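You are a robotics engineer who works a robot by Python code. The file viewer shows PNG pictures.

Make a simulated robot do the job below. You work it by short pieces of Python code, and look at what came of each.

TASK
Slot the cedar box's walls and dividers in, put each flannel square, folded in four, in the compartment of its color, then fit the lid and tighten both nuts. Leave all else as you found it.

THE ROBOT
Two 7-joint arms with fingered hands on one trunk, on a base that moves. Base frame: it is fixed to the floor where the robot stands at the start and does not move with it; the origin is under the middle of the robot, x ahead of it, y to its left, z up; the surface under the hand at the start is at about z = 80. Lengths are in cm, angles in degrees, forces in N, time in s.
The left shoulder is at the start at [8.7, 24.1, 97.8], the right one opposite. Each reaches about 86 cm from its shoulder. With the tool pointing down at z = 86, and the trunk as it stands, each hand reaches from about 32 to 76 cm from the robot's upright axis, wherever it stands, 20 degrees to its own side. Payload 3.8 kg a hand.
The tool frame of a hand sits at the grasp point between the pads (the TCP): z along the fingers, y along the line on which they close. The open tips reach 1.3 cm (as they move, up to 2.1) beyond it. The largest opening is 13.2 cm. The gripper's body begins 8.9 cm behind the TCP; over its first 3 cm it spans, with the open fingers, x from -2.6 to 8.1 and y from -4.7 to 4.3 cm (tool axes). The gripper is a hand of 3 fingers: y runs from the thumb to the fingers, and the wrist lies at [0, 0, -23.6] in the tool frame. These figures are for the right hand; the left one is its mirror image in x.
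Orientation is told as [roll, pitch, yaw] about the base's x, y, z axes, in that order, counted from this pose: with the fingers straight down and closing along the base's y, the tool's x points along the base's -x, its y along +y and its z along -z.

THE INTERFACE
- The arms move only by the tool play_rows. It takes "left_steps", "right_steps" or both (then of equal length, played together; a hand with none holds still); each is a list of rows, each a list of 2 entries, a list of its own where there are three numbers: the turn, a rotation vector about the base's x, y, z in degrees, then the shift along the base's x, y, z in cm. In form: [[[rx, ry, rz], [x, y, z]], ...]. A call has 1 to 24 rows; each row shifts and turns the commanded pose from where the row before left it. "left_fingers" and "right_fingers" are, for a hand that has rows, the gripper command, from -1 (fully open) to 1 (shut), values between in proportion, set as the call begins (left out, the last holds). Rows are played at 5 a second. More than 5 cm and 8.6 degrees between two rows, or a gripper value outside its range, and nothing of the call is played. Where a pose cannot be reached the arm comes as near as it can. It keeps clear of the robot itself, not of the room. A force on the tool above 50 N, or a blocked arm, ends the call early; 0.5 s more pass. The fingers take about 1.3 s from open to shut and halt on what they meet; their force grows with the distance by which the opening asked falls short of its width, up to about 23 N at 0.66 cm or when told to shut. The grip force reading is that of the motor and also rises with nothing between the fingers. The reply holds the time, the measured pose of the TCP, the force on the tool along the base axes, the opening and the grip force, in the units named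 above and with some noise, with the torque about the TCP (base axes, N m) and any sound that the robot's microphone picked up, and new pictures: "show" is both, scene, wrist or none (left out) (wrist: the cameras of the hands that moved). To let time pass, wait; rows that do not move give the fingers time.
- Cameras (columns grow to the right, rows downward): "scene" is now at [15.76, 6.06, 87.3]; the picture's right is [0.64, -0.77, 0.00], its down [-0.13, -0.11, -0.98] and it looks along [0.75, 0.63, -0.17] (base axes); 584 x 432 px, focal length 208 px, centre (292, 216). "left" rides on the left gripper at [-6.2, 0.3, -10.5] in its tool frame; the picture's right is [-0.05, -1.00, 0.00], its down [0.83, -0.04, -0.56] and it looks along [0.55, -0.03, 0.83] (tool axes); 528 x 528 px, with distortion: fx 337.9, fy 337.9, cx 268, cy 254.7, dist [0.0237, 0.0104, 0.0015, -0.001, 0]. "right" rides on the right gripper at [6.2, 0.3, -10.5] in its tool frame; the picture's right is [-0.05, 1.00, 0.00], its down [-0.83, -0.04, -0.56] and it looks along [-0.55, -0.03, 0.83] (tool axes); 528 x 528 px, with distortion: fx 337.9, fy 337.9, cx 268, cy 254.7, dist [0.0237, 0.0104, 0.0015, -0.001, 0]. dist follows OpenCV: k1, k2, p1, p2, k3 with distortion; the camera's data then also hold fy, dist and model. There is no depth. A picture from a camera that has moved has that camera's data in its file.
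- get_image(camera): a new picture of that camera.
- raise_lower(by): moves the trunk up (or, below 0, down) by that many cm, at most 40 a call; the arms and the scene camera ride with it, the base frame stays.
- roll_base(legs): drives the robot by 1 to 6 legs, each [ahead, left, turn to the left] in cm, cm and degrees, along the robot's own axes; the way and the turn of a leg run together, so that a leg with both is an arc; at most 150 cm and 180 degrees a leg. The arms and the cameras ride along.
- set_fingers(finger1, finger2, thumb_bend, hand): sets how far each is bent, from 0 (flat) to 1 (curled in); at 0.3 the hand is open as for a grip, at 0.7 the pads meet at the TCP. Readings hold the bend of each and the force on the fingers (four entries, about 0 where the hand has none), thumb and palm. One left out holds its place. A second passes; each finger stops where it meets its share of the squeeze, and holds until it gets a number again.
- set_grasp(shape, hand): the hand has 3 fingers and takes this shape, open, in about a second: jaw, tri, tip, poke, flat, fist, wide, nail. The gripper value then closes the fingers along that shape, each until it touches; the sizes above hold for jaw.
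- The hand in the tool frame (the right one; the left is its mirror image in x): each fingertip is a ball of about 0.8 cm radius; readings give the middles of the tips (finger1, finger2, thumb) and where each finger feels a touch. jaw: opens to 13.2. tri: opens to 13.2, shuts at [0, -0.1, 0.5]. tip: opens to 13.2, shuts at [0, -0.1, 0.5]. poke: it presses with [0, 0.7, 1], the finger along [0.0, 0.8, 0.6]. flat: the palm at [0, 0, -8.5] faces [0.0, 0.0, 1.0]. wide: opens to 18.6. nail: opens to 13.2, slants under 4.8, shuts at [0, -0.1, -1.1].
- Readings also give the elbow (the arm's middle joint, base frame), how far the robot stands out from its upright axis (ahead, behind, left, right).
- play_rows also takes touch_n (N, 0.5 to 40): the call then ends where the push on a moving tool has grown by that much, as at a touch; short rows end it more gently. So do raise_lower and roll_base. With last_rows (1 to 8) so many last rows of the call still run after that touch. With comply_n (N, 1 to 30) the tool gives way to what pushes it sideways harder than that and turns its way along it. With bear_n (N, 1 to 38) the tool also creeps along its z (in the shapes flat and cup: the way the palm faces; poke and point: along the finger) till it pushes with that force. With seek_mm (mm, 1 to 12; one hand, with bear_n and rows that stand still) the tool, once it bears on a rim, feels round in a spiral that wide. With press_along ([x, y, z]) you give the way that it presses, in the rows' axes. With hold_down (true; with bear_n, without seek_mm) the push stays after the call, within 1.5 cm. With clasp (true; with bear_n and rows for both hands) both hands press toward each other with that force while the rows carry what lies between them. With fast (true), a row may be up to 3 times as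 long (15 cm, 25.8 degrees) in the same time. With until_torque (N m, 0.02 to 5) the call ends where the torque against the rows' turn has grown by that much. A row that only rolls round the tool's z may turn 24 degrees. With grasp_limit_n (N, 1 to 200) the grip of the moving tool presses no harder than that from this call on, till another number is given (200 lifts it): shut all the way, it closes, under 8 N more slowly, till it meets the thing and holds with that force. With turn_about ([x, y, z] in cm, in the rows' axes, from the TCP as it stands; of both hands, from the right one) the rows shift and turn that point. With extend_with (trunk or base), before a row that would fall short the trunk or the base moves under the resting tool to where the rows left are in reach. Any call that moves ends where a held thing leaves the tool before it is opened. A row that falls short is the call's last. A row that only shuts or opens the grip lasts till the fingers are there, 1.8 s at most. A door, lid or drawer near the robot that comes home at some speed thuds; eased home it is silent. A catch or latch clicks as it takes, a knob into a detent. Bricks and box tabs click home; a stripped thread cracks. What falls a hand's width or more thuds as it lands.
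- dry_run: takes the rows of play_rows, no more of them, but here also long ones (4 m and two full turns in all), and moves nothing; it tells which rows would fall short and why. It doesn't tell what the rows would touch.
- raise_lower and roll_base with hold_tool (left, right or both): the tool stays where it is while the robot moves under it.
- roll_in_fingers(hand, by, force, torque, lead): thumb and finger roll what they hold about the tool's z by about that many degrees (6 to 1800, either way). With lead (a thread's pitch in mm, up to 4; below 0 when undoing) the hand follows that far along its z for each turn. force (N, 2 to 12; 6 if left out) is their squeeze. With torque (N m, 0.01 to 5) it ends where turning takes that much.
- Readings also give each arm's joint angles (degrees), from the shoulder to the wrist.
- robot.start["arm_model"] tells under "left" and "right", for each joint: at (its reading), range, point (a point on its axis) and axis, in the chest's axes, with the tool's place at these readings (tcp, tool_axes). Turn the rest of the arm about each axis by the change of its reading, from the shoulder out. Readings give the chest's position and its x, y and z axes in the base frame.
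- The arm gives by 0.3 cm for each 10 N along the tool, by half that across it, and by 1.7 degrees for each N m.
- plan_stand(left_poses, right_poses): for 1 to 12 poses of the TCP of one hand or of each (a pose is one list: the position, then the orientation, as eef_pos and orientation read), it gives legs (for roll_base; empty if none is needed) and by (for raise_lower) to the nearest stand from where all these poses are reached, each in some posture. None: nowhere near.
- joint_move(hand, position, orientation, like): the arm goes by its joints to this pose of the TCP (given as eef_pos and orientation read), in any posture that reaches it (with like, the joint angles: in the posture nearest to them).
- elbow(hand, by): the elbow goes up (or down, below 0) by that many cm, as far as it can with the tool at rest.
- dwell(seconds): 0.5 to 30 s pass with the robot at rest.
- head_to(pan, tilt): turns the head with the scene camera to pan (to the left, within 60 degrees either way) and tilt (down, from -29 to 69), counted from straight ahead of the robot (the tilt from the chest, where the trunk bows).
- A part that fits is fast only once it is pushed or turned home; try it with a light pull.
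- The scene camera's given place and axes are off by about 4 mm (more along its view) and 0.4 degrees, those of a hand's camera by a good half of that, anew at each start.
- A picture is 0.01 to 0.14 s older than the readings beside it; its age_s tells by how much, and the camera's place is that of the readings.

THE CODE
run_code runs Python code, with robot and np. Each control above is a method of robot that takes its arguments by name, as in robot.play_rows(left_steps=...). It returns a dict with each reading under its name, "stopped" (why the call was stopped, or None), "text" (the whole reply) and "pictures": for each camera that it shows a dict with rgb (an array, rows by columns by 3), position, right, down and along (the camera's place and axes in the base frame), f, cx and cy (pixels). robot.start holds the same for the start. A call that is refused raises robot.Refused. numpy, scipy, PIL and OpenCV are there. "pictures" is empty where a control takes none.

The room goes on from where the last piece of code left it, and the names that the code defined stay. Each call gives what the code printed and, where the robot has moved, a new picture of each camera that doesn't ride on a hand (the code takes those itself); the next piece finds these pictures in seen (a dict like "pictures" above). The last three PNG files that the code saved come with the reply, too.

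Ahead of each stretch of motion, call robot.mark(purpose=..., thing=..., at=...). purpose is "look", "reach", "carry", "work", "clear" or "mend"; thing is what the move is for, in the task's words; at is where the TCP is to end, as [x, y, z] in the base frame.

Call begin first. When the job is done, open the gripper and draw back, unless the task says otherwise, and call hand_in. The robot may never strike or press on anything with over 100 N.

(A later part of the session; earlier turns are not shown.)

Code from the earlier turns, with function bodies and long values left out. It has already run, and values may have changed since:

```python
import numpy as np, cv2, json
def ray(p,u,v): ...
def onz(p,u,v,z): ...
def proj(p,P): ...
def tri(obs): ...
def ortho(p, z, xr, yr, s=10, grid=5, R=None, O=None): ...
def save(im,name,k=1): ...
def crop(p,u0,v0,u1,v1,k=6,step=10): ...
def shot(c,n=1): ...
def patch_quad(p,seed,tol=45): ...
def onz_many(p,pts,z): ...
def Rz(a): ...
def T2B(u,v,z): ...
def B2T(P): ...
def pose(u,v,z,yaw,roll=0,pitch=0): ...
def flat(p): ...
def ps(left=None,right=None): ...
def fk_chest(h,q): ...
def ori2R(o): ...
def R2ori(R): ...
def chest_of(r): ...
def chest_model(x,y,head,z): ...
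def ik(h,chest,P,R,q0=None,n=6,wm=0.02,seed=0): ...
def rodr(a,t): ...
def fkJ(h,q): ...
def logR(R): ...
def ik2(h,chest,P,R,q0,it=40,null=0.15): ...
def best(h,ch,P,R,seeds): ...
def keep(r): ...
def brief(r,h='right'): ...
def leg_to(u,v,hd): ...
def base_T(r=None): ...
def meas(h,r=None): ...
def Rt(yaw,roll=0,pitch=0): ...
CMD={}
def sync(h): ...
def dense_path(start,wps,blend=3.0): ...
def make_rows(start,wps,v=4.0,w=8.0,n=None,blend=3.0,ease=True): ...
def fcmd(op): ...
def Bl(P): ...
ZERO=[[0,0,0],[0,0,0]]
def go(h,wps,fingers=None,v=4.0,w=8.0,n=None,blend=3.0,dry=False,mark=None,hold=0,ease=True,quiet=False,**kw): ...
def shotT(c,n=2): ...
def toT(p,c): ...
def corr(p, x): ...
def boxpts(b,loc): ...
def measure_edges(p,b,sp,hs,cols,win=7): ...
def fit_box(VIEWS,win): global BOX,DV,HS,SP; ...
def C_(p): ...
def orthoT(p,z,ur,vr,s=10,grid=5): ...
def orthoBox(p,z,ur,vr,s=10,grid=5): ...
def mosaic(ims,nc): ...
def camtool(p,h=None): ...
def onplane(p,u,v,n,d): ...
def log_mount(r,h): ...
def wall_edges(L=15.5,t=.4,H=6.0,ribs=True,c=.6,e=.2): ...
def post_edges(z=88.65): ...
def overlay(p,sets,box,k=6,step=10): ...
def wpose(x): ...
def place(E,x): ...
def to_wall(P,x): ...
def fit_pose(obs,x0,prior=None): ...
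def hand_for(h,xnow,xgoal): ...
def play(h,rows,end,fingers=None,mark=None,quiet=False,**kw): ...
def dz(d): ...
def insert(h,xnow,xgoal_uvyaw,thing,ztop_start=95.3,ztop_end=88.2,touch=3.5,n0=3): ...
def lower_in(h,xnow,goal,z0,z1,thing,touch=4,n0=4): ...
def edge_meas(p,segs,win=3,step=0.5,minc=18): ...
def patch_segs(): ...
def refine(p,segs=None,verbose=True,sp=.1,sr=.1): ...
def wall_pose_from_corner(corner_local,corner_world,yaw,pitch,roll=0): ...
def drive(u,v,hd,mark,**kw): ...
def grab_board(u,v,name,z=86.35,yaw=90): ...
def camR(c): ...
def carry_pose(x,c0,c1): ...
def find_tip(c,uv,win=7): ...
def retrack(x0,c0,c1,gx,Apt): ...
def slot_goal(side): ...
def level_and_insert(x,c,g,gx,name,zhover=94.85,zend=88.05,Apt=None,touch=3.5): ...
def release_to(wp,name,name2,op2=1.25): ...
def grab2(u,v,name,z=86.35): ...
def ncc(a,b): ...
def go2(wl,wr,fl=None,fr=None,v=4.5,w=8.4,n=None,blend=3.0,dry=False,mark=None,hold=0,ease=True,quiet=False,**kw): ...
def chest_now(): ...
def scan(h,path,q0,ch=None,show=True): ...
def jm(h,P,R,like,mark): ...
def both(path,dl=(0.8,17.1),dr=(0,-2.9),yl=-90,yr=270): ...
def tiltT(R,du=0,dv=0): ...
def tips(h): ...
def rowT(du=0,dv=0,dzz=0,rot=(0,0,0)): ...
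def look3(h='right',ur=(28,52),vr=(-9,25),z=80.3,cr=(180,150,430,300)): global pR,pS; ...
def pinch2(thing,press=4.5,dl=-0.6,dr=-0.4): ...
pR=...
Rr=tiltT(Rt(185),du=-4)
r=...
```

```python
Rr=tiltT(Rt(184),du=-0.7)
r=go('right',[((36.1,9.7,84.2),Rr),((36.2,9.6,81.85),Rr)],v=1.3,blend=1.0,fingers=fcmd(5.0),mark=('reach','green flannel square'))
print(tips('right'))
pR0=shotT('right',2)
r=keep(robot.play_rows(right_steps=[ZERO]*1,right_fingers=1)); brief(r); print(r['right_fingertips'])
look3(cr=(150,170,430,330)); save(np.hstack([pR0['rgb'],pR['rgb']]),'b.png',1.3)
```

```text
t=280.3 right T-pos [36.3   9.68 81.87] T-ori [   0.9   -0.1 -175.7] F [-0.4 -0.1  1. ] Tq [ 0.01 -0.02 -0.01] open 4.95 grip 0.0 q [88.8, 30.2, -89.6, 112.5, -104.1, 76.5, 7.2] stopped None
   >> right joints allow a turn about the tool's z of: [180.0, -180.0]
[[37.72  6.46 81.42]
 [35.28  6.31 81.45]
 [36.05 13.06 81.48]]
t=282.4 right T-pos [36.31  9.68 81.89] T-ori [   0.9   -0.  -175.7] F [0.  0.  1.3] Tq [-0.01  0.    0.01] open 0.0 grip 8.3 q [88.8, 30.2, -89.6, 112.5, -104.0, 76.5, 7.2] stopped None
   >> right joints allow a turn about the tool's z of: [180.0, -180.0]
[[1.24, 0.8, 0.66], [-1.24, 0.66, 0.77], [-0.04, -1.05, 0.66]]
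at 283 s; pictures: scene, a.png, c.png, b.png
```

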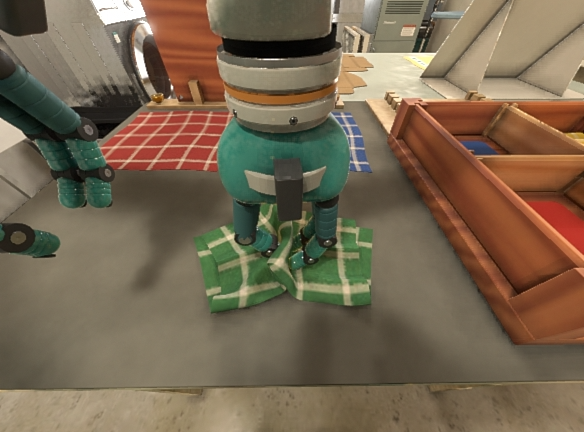

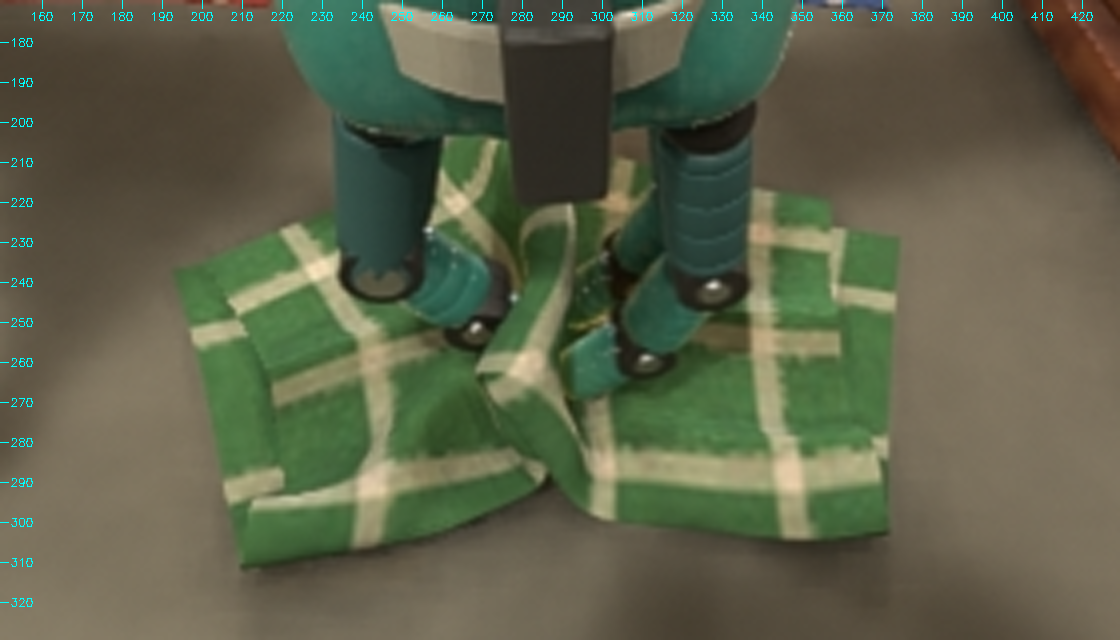

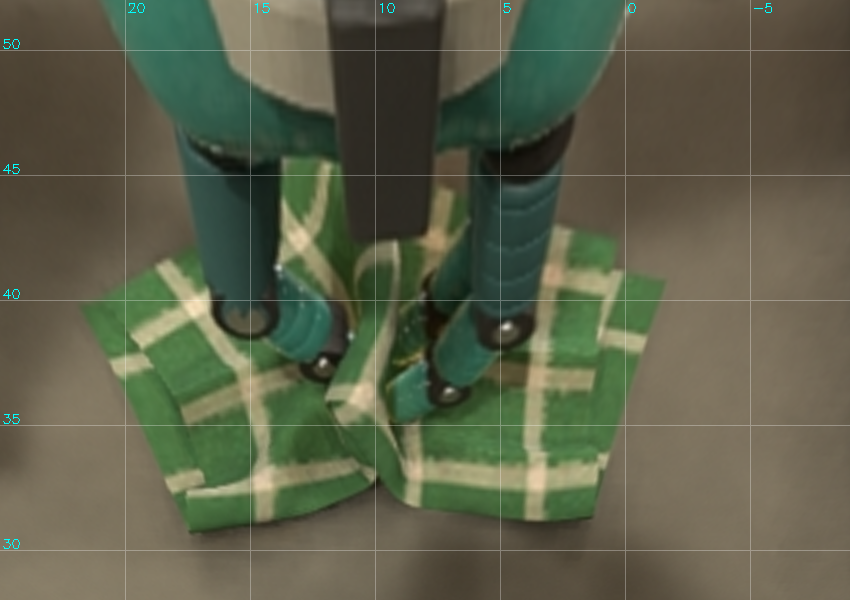

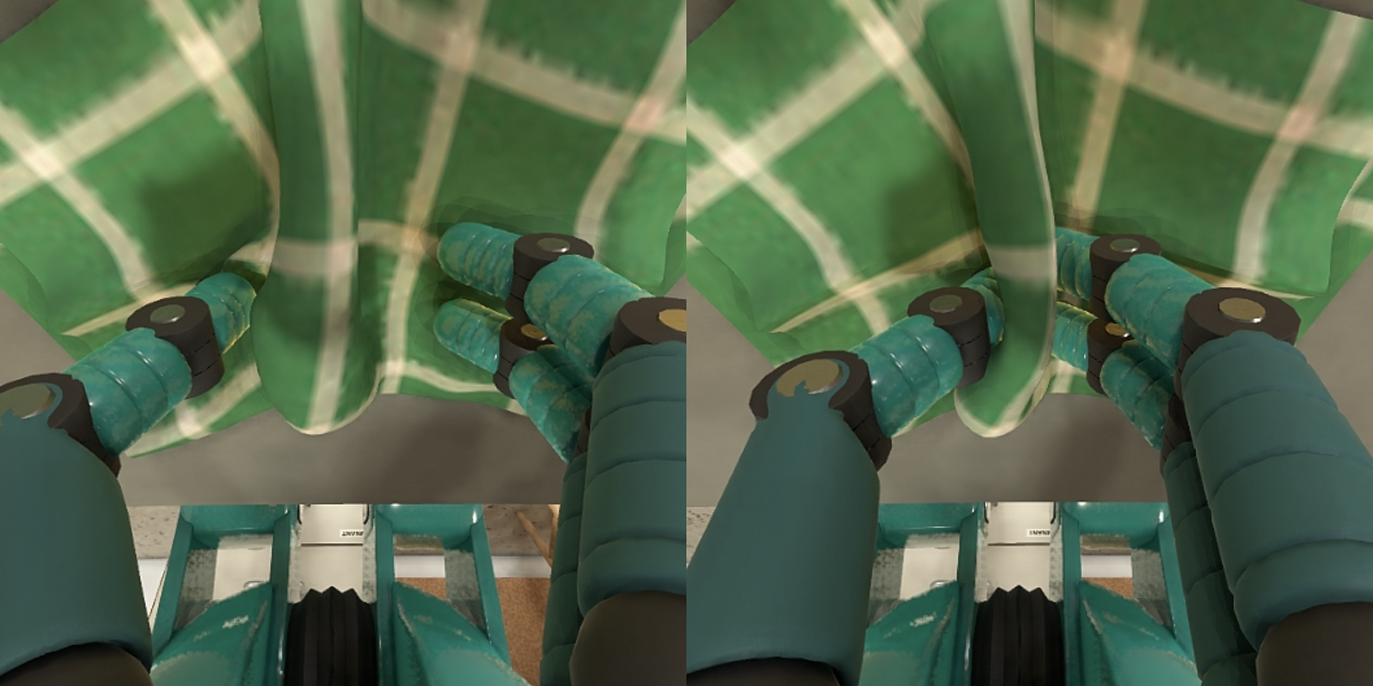

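```python
r=keep(robot.play_rows(right_steps=[ZERO]*2)); brief(r); print(r['right_fingertips'])
r=go('right',[((37.0,9.6,87.0),Rt(184))],v=1.2,mark=('work','green flannel square'))
print(r['right_fingertips'])
look3(cr=(150,130,430,330))
```

```text
t=283.4 right T-pos [36.28  9.72 81.91] T-ori [   0.8   -0.1 -175.7] F [-1.3  0.3  1.9] Tq [-0.    0.02  0.  ] open 0.0 grip 23.4 q [88.9, 30.2, -89.5, 112.5, -104.0, 76.5, 7.2] stopped None
   >> right joints allow a turn about the tool's z of: [180.0, -180.0]
[[1.16, 0.66, 0.62], [-1.27, 0.55, 0.7], [0.03, -1.05, 0.5]]
t=284.9 right T-pos [36.96  9.73 87.09] T-ori [   0.4    0.  -175.7] F [-0.5  0.8 -0.4] Tq [-0.02  0.01  0.01] open 0.0 grip 23.2 q [93.0, 33.1, -84.8, 115.0, -97.8, 79.5, 6.3] stopped None
   >> right joints allow a turn about the tool's z of: [170.0, -180.0]
[[1.16, 0.66, 0.62], [-1.27, 0.55, 0.7], [0.03, -1.05, 0.5]]
at 285 s; pictures: scene, a.png, b.png, c.png
```

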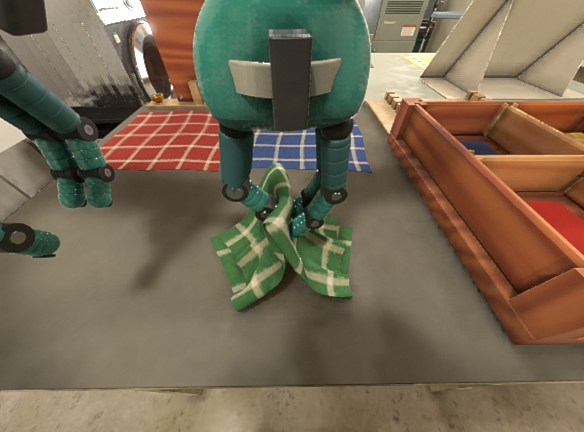

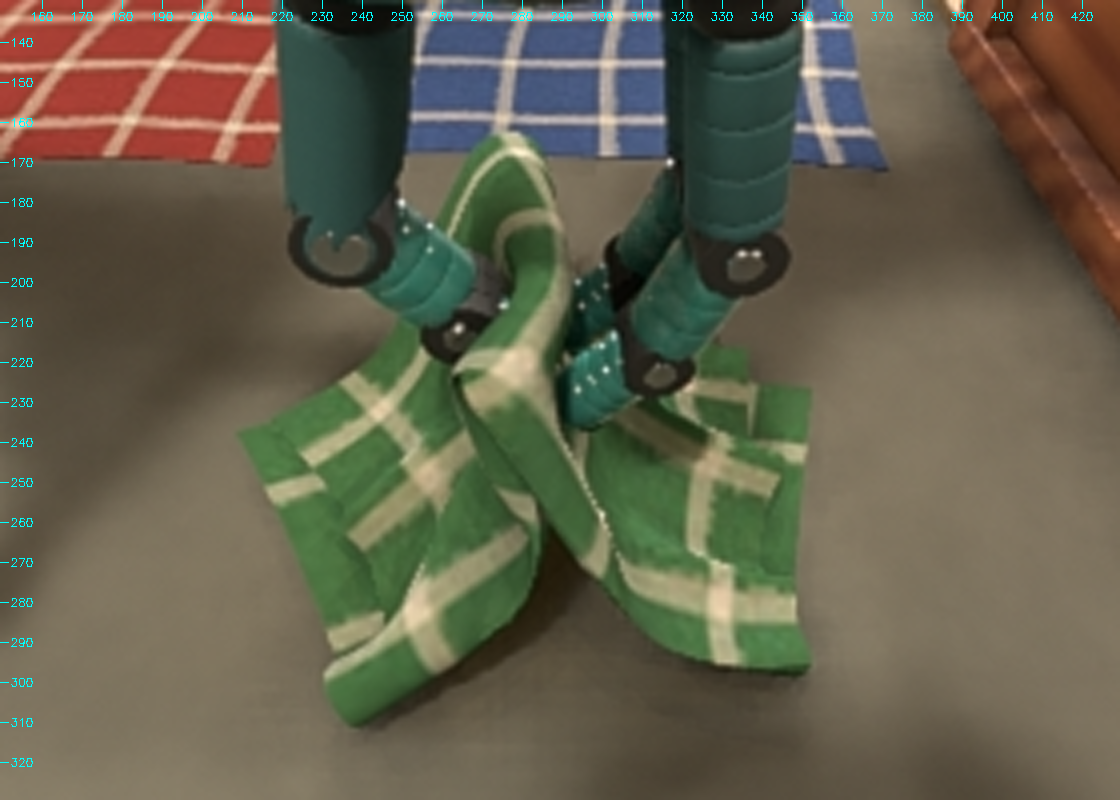

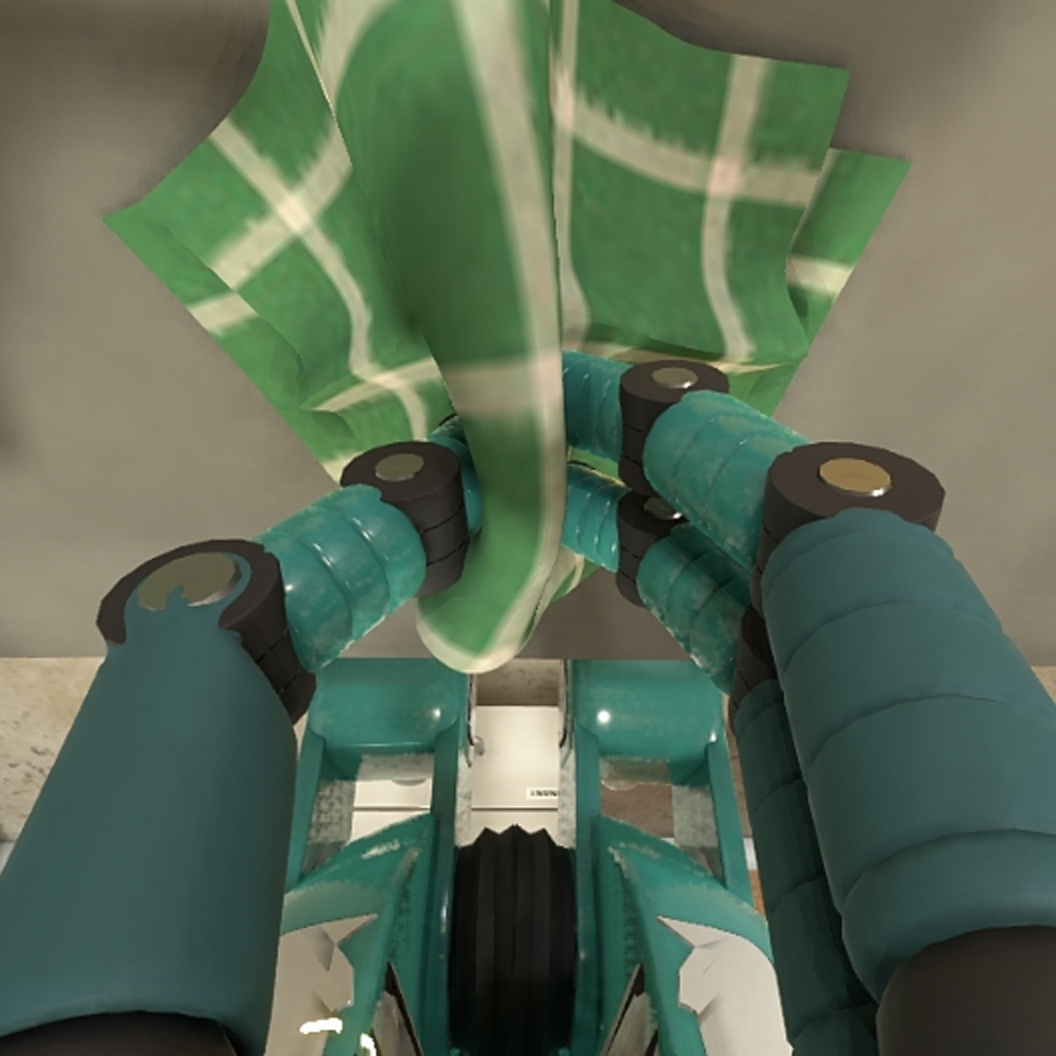

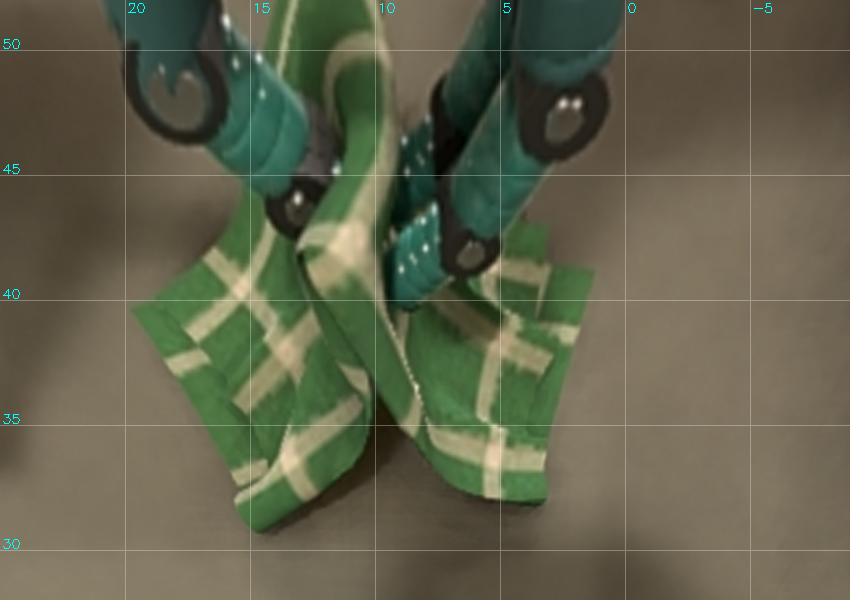

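```python
r=go('right',[((38.0,9.4,92.0),Rt(184)),((39,5.5,98.5),Rt(182))],v=2.0,mark=('carry','green flannel square'),hold=1)
pS=shotT('scene',3); pR=shotT('right',2); pL=shotT('left',2)
save(pS['rgb'],'a.png',2); save(pR['rgb'],'b.png',1.5)
```

```text
t=286.9 right T-pos [39.13  5.5  98.57] T-ori [   0.    -0.2 -177.6] F [-0.7  0.6  0.2] Tq [ 0.01 -0.04  0.02] open 0.0 grip 23.1 q [101.2, 45.4, -75.1, 118.2, -82.3, 86.2, 0.5] stopped None
   >> right joints allow a turn about the tool's z of: [170.0, -170.0]
at 287 s; pictures: scene, a.png, b.png
```

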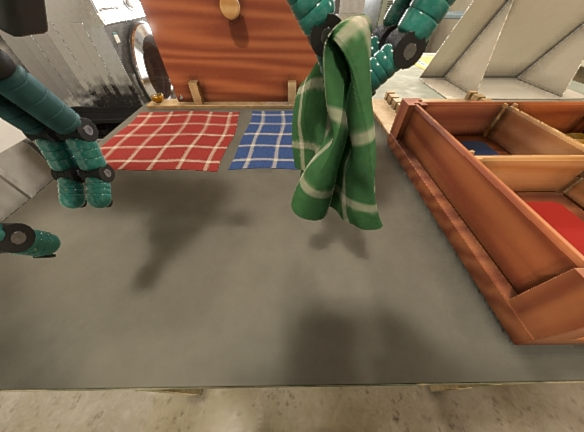

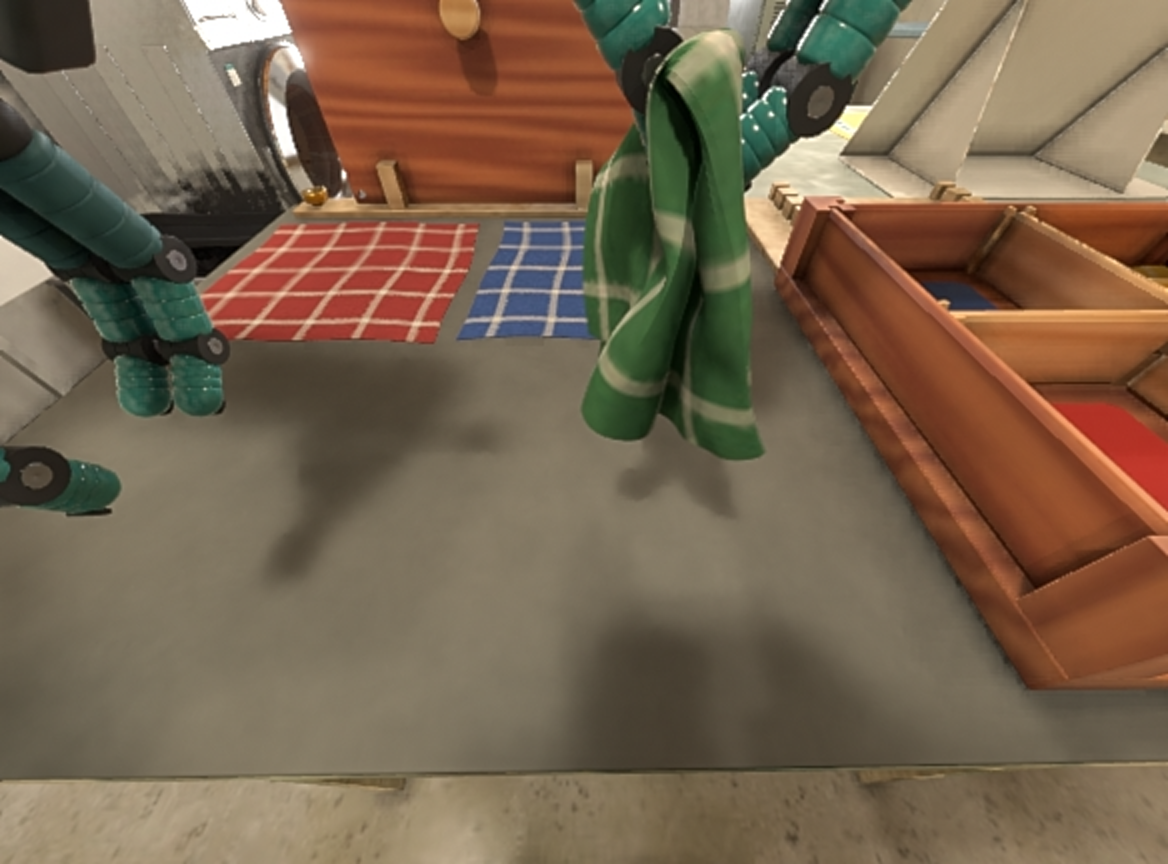

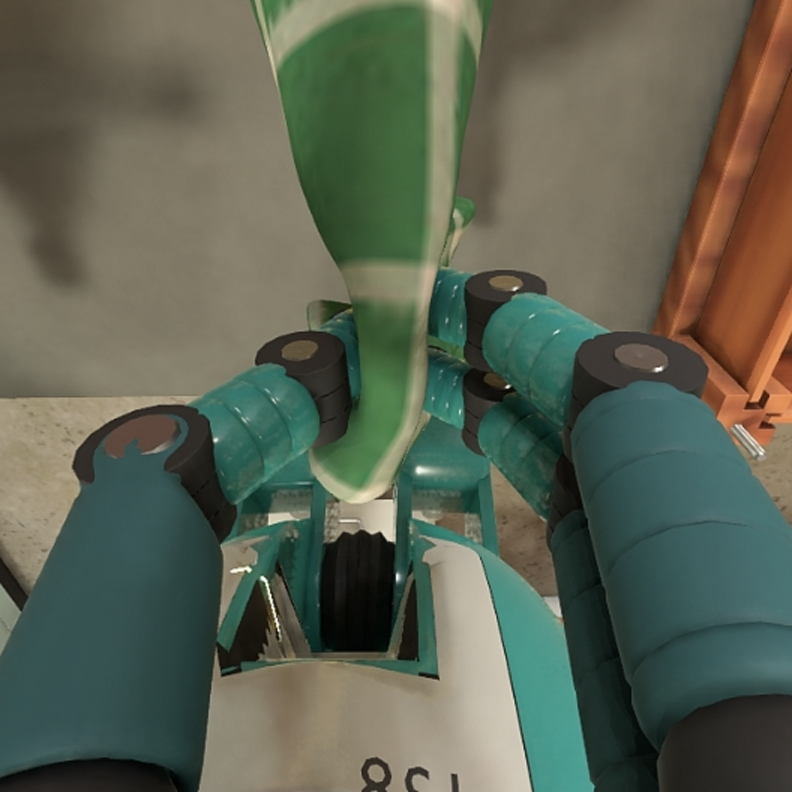

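```python
robot.mark(purpose='look',thing='green compartment',at=Bl(CMD['right'][0]))
r=keep(robot.head_to(pan=-55,tilt=32))
wp=[((38.3,-6,101.8),Rt(181)),((36.2,-40,101.8),Rt(180)),((35.8,-50.5,101.0),Rt(180)),((35.8,-49,97.5),Rt(180)),((35.8,-44.7,94.8),Rt(180)),((35.8,-39.7,91.0),Rt(180))]
w1=wp[:3]; w2=wp[3:]
d=go('right',wp,v=3.5,blend=2.5,dry=True)
if 'every row is in reach' in d['text']:
    r=go('right',w1,v=4,blend=4,mark=('carry','green flannel square'))
    if not r['stopped']:
        r=go('right',w2,v=2.0,blend=2.5,mark=('carry','green flannel square'))
    pS=shotT('scene',3); pR=shotT('right',2)
    save(pR['rgb'],'b.png',2)
    x,y=[int(k) for k in np.ravel(proj(C_(pS),np.array([37,-40,90.])))[:2]]
    save(crop(pS,x-70,y-55,x+70,y+45,7),'c.png')
    save(orthoT(C_(pR),89,(26,48),(-50,-26),30),'a.png')
```

```text
22 rows
every row is in reach
right fingertips at the last pose, as now bent (base frame): [[50.3, -21.4, 90.4], [48.1, -22.4, 90.3], [48.6, -20.4, 90.5]]
t=292.4 right T-pos [ 35.87 -50.57 101.16] T-ori [ -0.1  -0.1 179.8] F [0.4 0.8 0.8] Tq [0.01 0.04 0.  ] open 0.0 grip 23.1 q [78.2, 116.0, -79.8, 93.4, -70.1, 80.1, -96.7] stopped None
   >> right joints allow a turn about the tool's z of: [270.0, -70.0]
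t=294.6 right T-pos [ 35.8  -39.7   91.09] T-ori [  0.   -0.2 179.8] F [-0.6  0.2 -0.4] Tq [0.02 0.   0.02] open 0.0 grip 22.4 q [70.8, 111.1, -82.5, 114.4, -80.2, 63.8, -73.0] stopped None
   >> right joints allow a turn about the tool's z of: [240.0, -100.0]
at 295 s; pictures: scene, b.png, c.png, a.png
```

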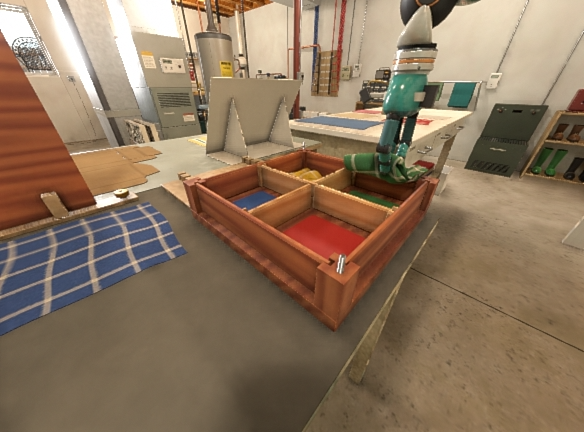

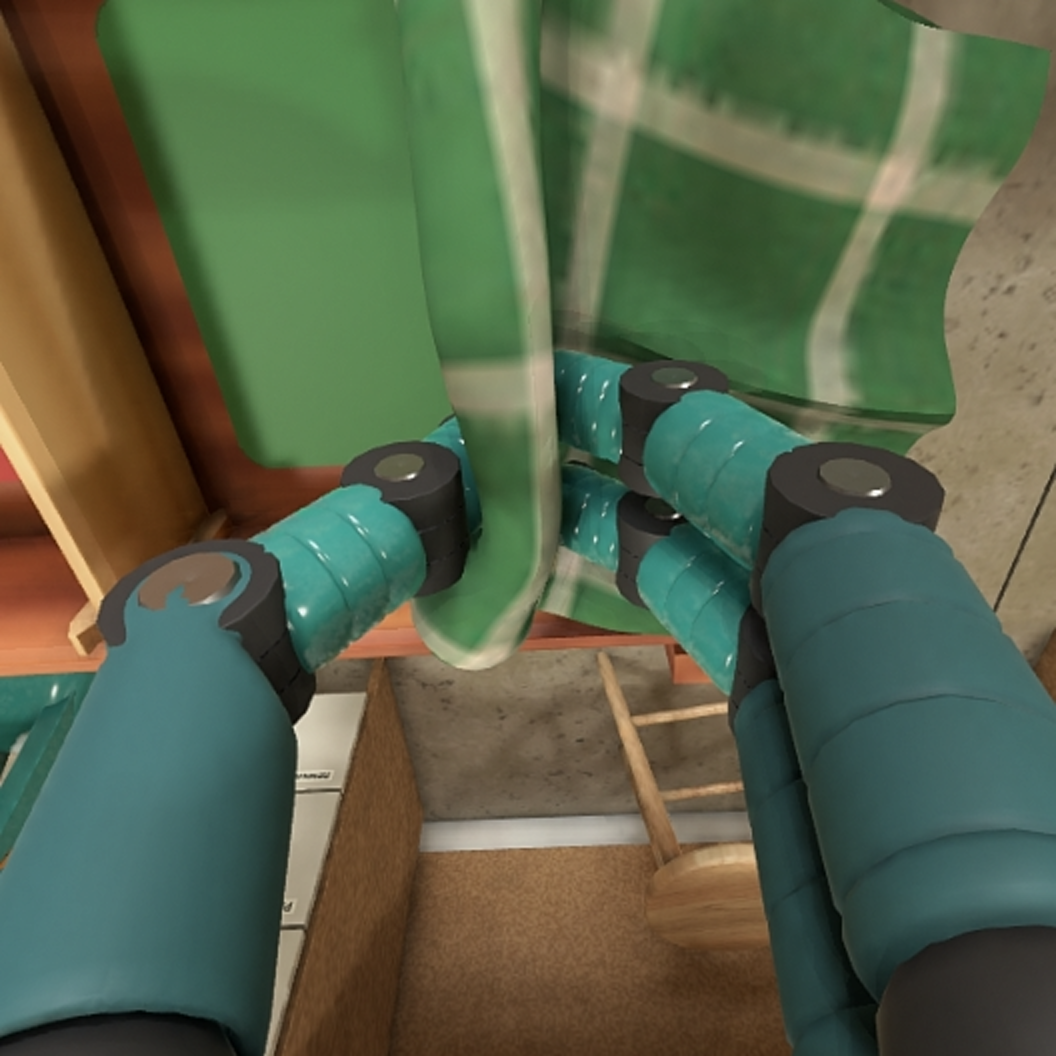

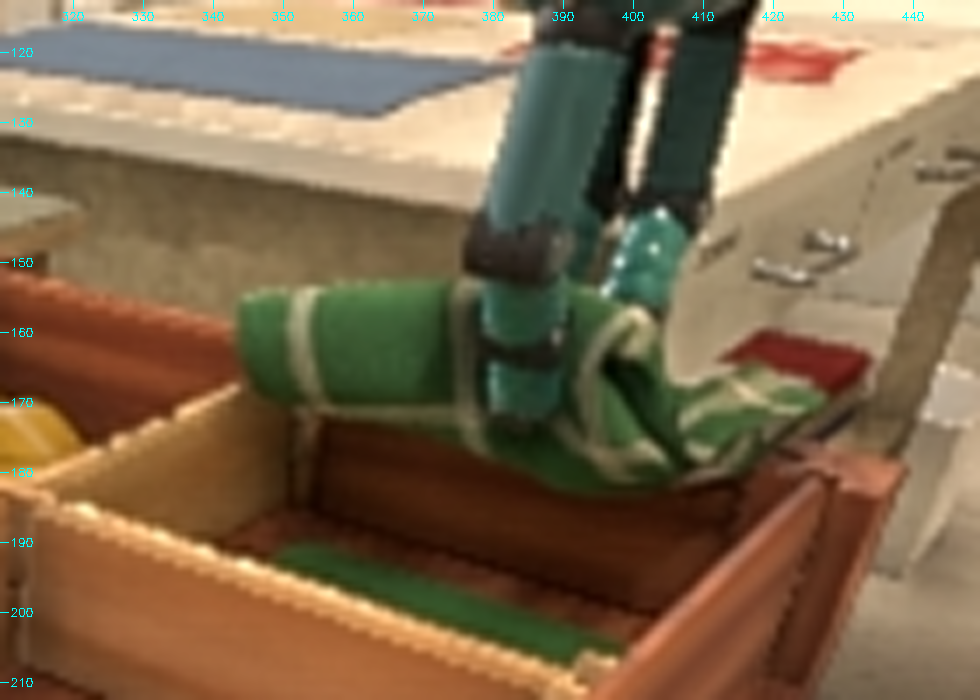

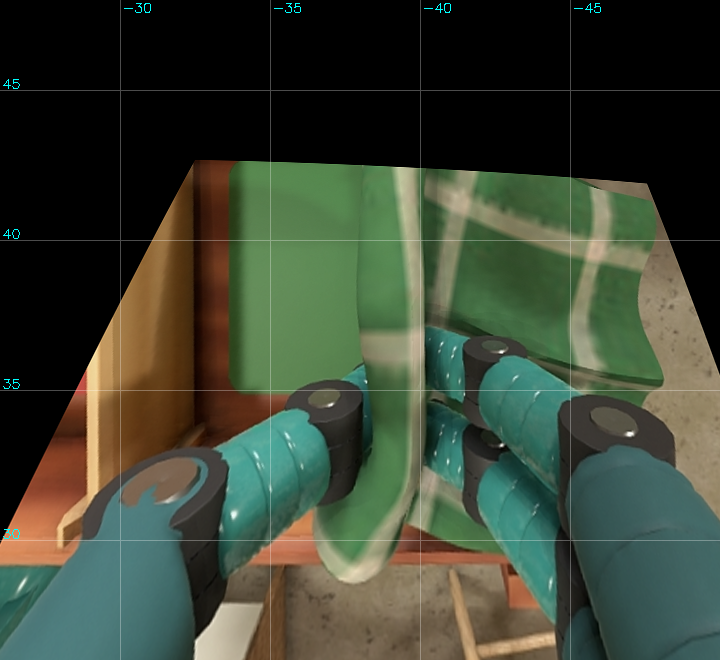

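```python
c=C_(pR); cs=C_(pS)
print('ridge far end',np.round(onplane(cs,344,162,(0,1,0),-39.2),1))
print('ridge near top',np.round(tri([(c,470/2,655/2),(cs,400,158)])[0],1))
print('tail near corner scene',np.round(onplane(cs,433,169,(0,1,0),-47.5),1),np.round(onplane(cs,433,169,(0,1,0),-49),1))
print('tail near bottom',np.round(onplane(cs,409,182,(0,1,0),-42),1))
for px in [(1048,50),(660,632),(545,610),(955,415),(880,3)]:
    print(px,np.round(onz(c,px[0]/2,px[1]/2,88.7),1),np.round(onz(c,px[0]/2,px[1]/2,89.7),1))
```

```text
ridge far end [ 45.  -39.2  89.8]
ridge near top [ 33.4 -38.5  93.3]
tail near corner scene [ 29.2 -47.5  89.9] [ 29.4 -49.   89.5]
tail near bottom [ 31.5 -42.   88.1]
(1048, 50) [ 41.3 -47.9  88.7] [ 41.3 -47.3  89.7]
(660, 632) [ 29.3 -42.6  88.7] [ 30.3 -42.4  89.7]
(545, 610) [ 30.3 -39.7  88.7] [ 31.2 -39.7  89.7]
(955, 415) [ 35.2 -48.3  88.7] [ 35.7 -47.7  89.7]
(880, 3) [ 42.1 -45.2  88.7] [ 42.  -44.8  89.7]
at 295 s; pictures: none, as the robot has not moved
```

```python
r=go('right',[((35.3,-36.8,89.9),Rt(192)),((35.0,-34.6,88.0),Rt(195)),((34.9,-34.0,86.4),Rt(195))],v=1.2,w=5,blend=1.5,mark=('carry','green flannel square'),touch_n=4,hold=1)
pS=shotT('scene',3); pR=shotT('right',2)
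save(pR['rgb'],'b.png',2); save(crop(pS,310,125,450,225,7),'c.png'); save(orthoT(C_(pR),83.3,(26,48),(-48,-24),30),'a.png')
```

```text
t=298.3 right T-pos [ 34.82 -33.72  86.26] T-ori [   0.2   -0.2 -165. ] F [ 0.5 -0.  -0.3] Tq [ 0.01  0.   -0.04] open 0.0 grip 22.9 q [66.7, 105.2, -83.0, 122.7, -90.8, 59.0, -72.2] stopped None
   >> right joints allow a turn about the tool's z of: [240.0, -100.0]
at 298 s; pictures: scene, b.png, c.png, a.png
```

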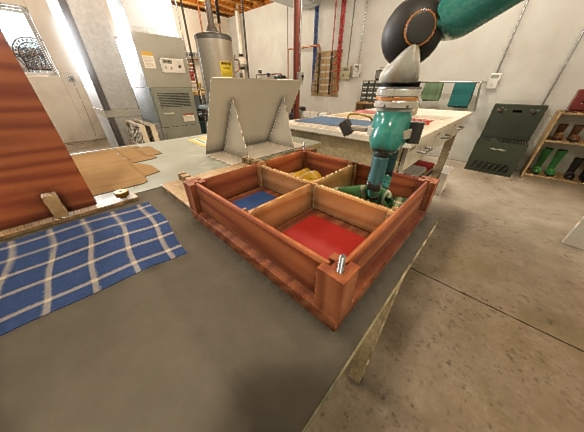

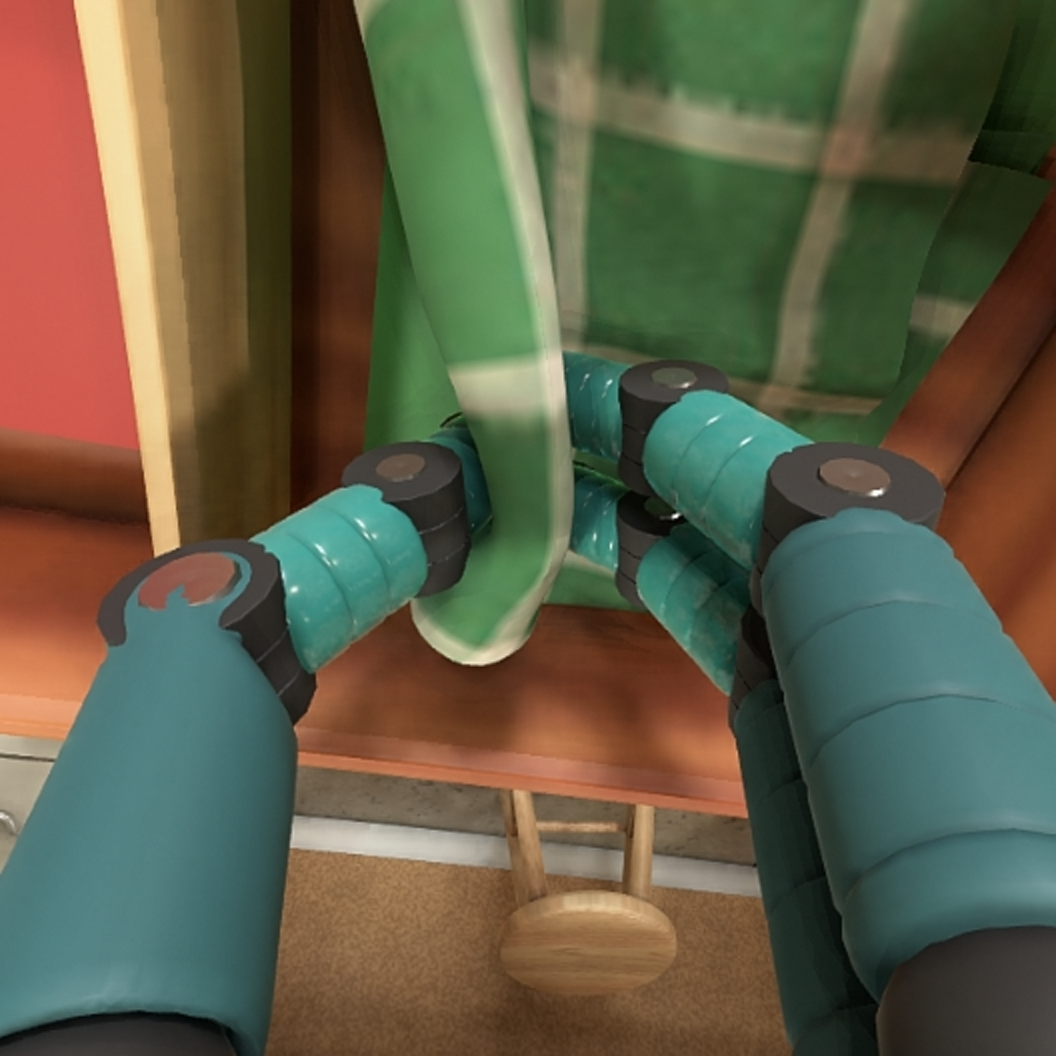

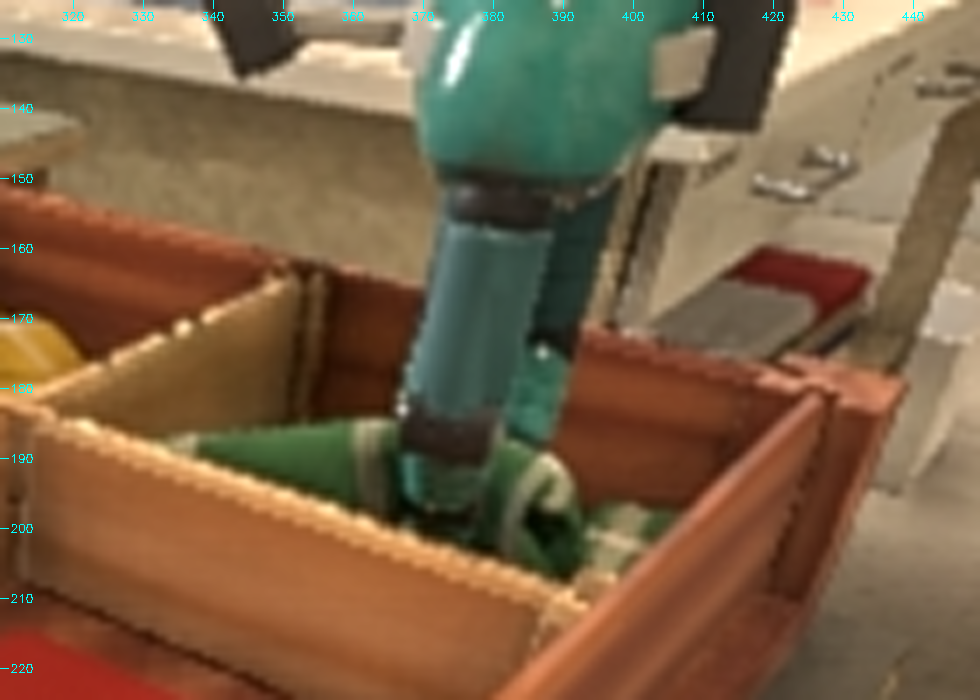

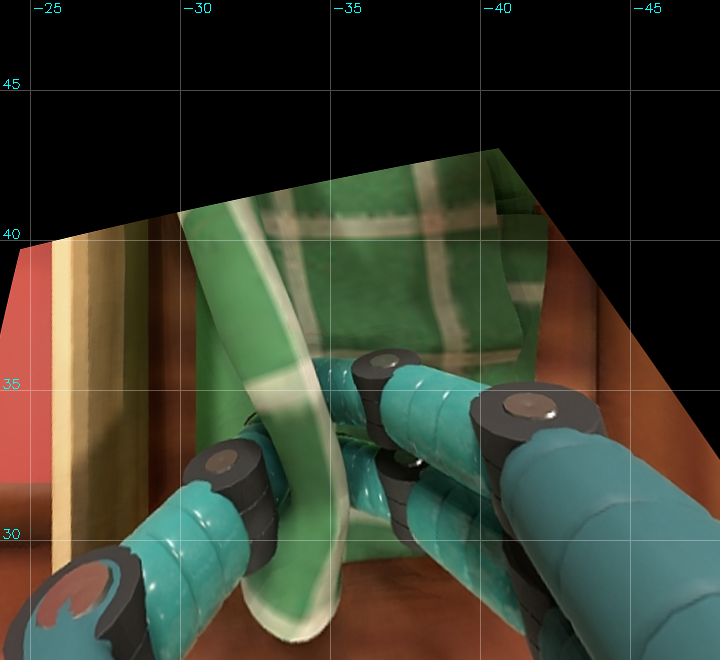

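```python
robot.mark(purpose='clear',thing='green flannel square',at=Bl((37,-31,97)))
r=go('right',[((35.0,-34.4,86.2),Rt(195))],fingers=fcmd(2.6),hold=3,quiet=True); brief(r)
r=go('right',[((34.9,-33.9,87.2),Rt(195)),((34.6,-32.3,88.8),Rt(195)),((34.6,-31.0,91.5),Rt(193)),((40,-34.5,98),Rt(185))],v=1.5,blend=1.5)
pS=shotT('scene',3); pR=shotT('right',2)
save(pR['rgb'],'b.png',2); save(crop(pS,310,125,450,225,7),'c.png'); save(orthoT(C_(pR),83.3,(27,47),(-46,-26),35),'a.png')
```

```text
t=299.3 right T-pos [ 35.06 -34.25  86.25] T-ori [   0.3   -0.2 -165. ] F [ 0.6  0.4 -0.3] Tq [0.01 0.02 0.01] open 2.74 grip 0.1 q [66.5, 105.2, -83.0, 121.9, -90.5, 58.8, -73.1] stopped None
   >> right joints allow a turn about the tool's z of: [240.0, -90.0]
t=302.2 right T-pos [ 40.06 -34.47  98.04] T-ori [   0.    -0.2 -174.7] F [-0.3 -0.5  0.2] Tq [ 0.   -0.04  0.02] open 2.72 grip 0.0 q [76.8, 105.2, -71.4, 113.7, -77.1, 78.7, -69.7] stopped None
   >> right joints allow a turn about the tool's z of: [240.0, -100.0]
at 302 s; pictures: scene, b.png, c.png, a.png
```

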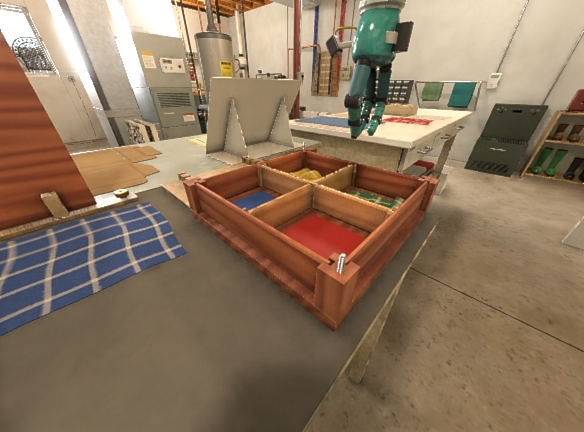

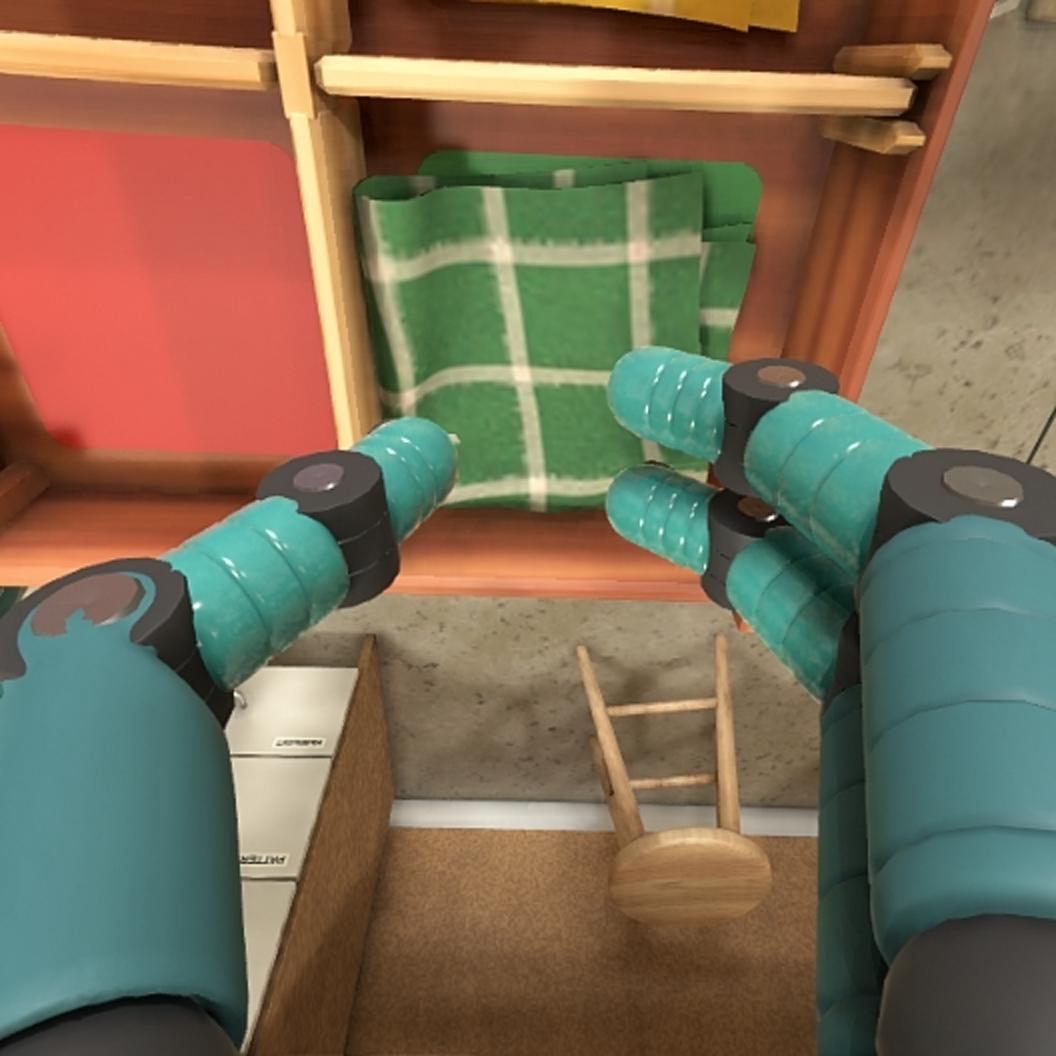

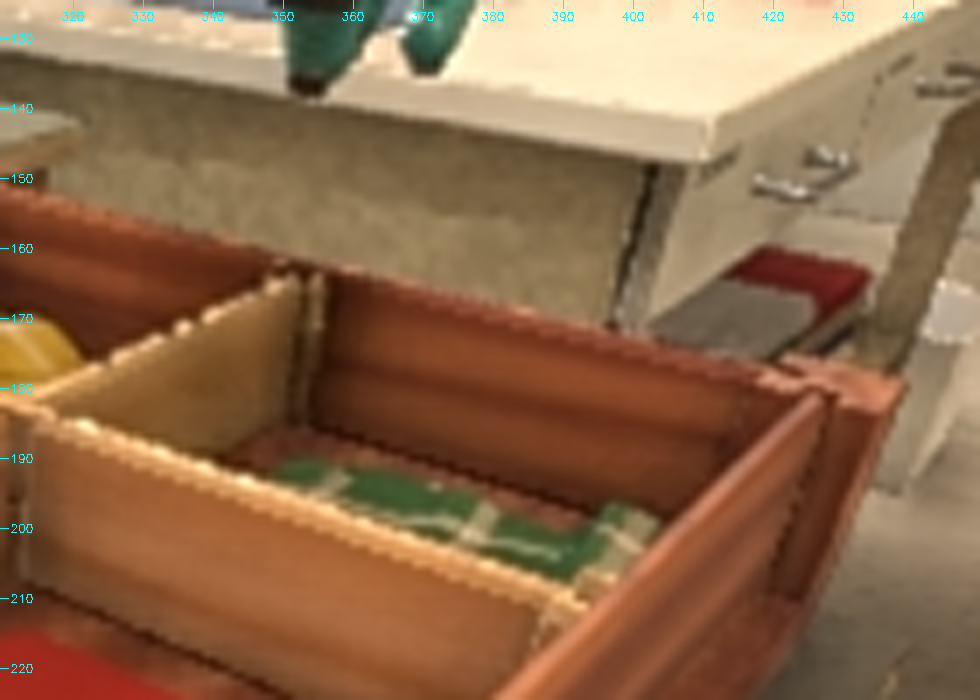

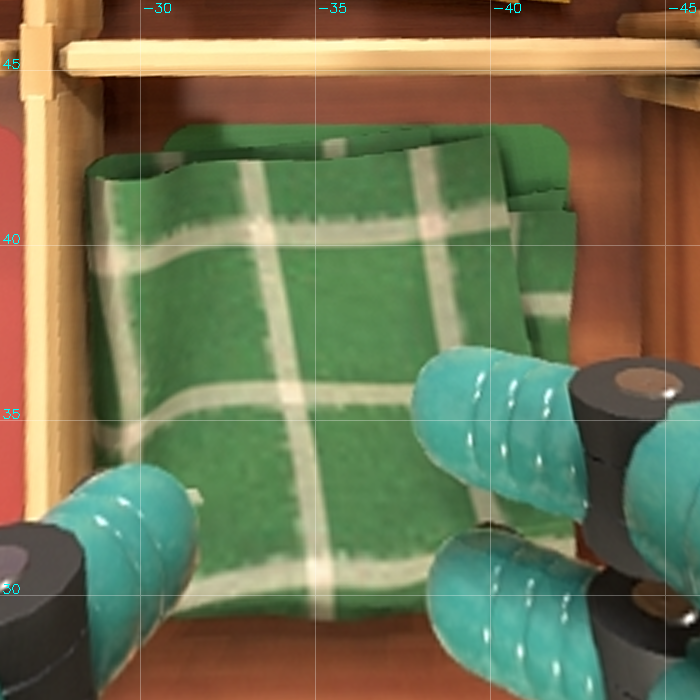

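```python
robot.mark(purpose='look',thing='blue flannel square',at=Bl(CMD['right'][0]))
r=keep(robot.head_to(pan=0,tilt=38))
pS=shotT('scene',4); B0=pS
save(pS['rgb'],'a.png',2); save(orthoT(C_(pS),80.15,(50,84),(-9,50),18),'c.png')
print(base_T())
```

```text
(array([ 4.22, 10.3 ]), -0.9, 117.49)
at 304 s; pictures: scene, a.png, c.png
```

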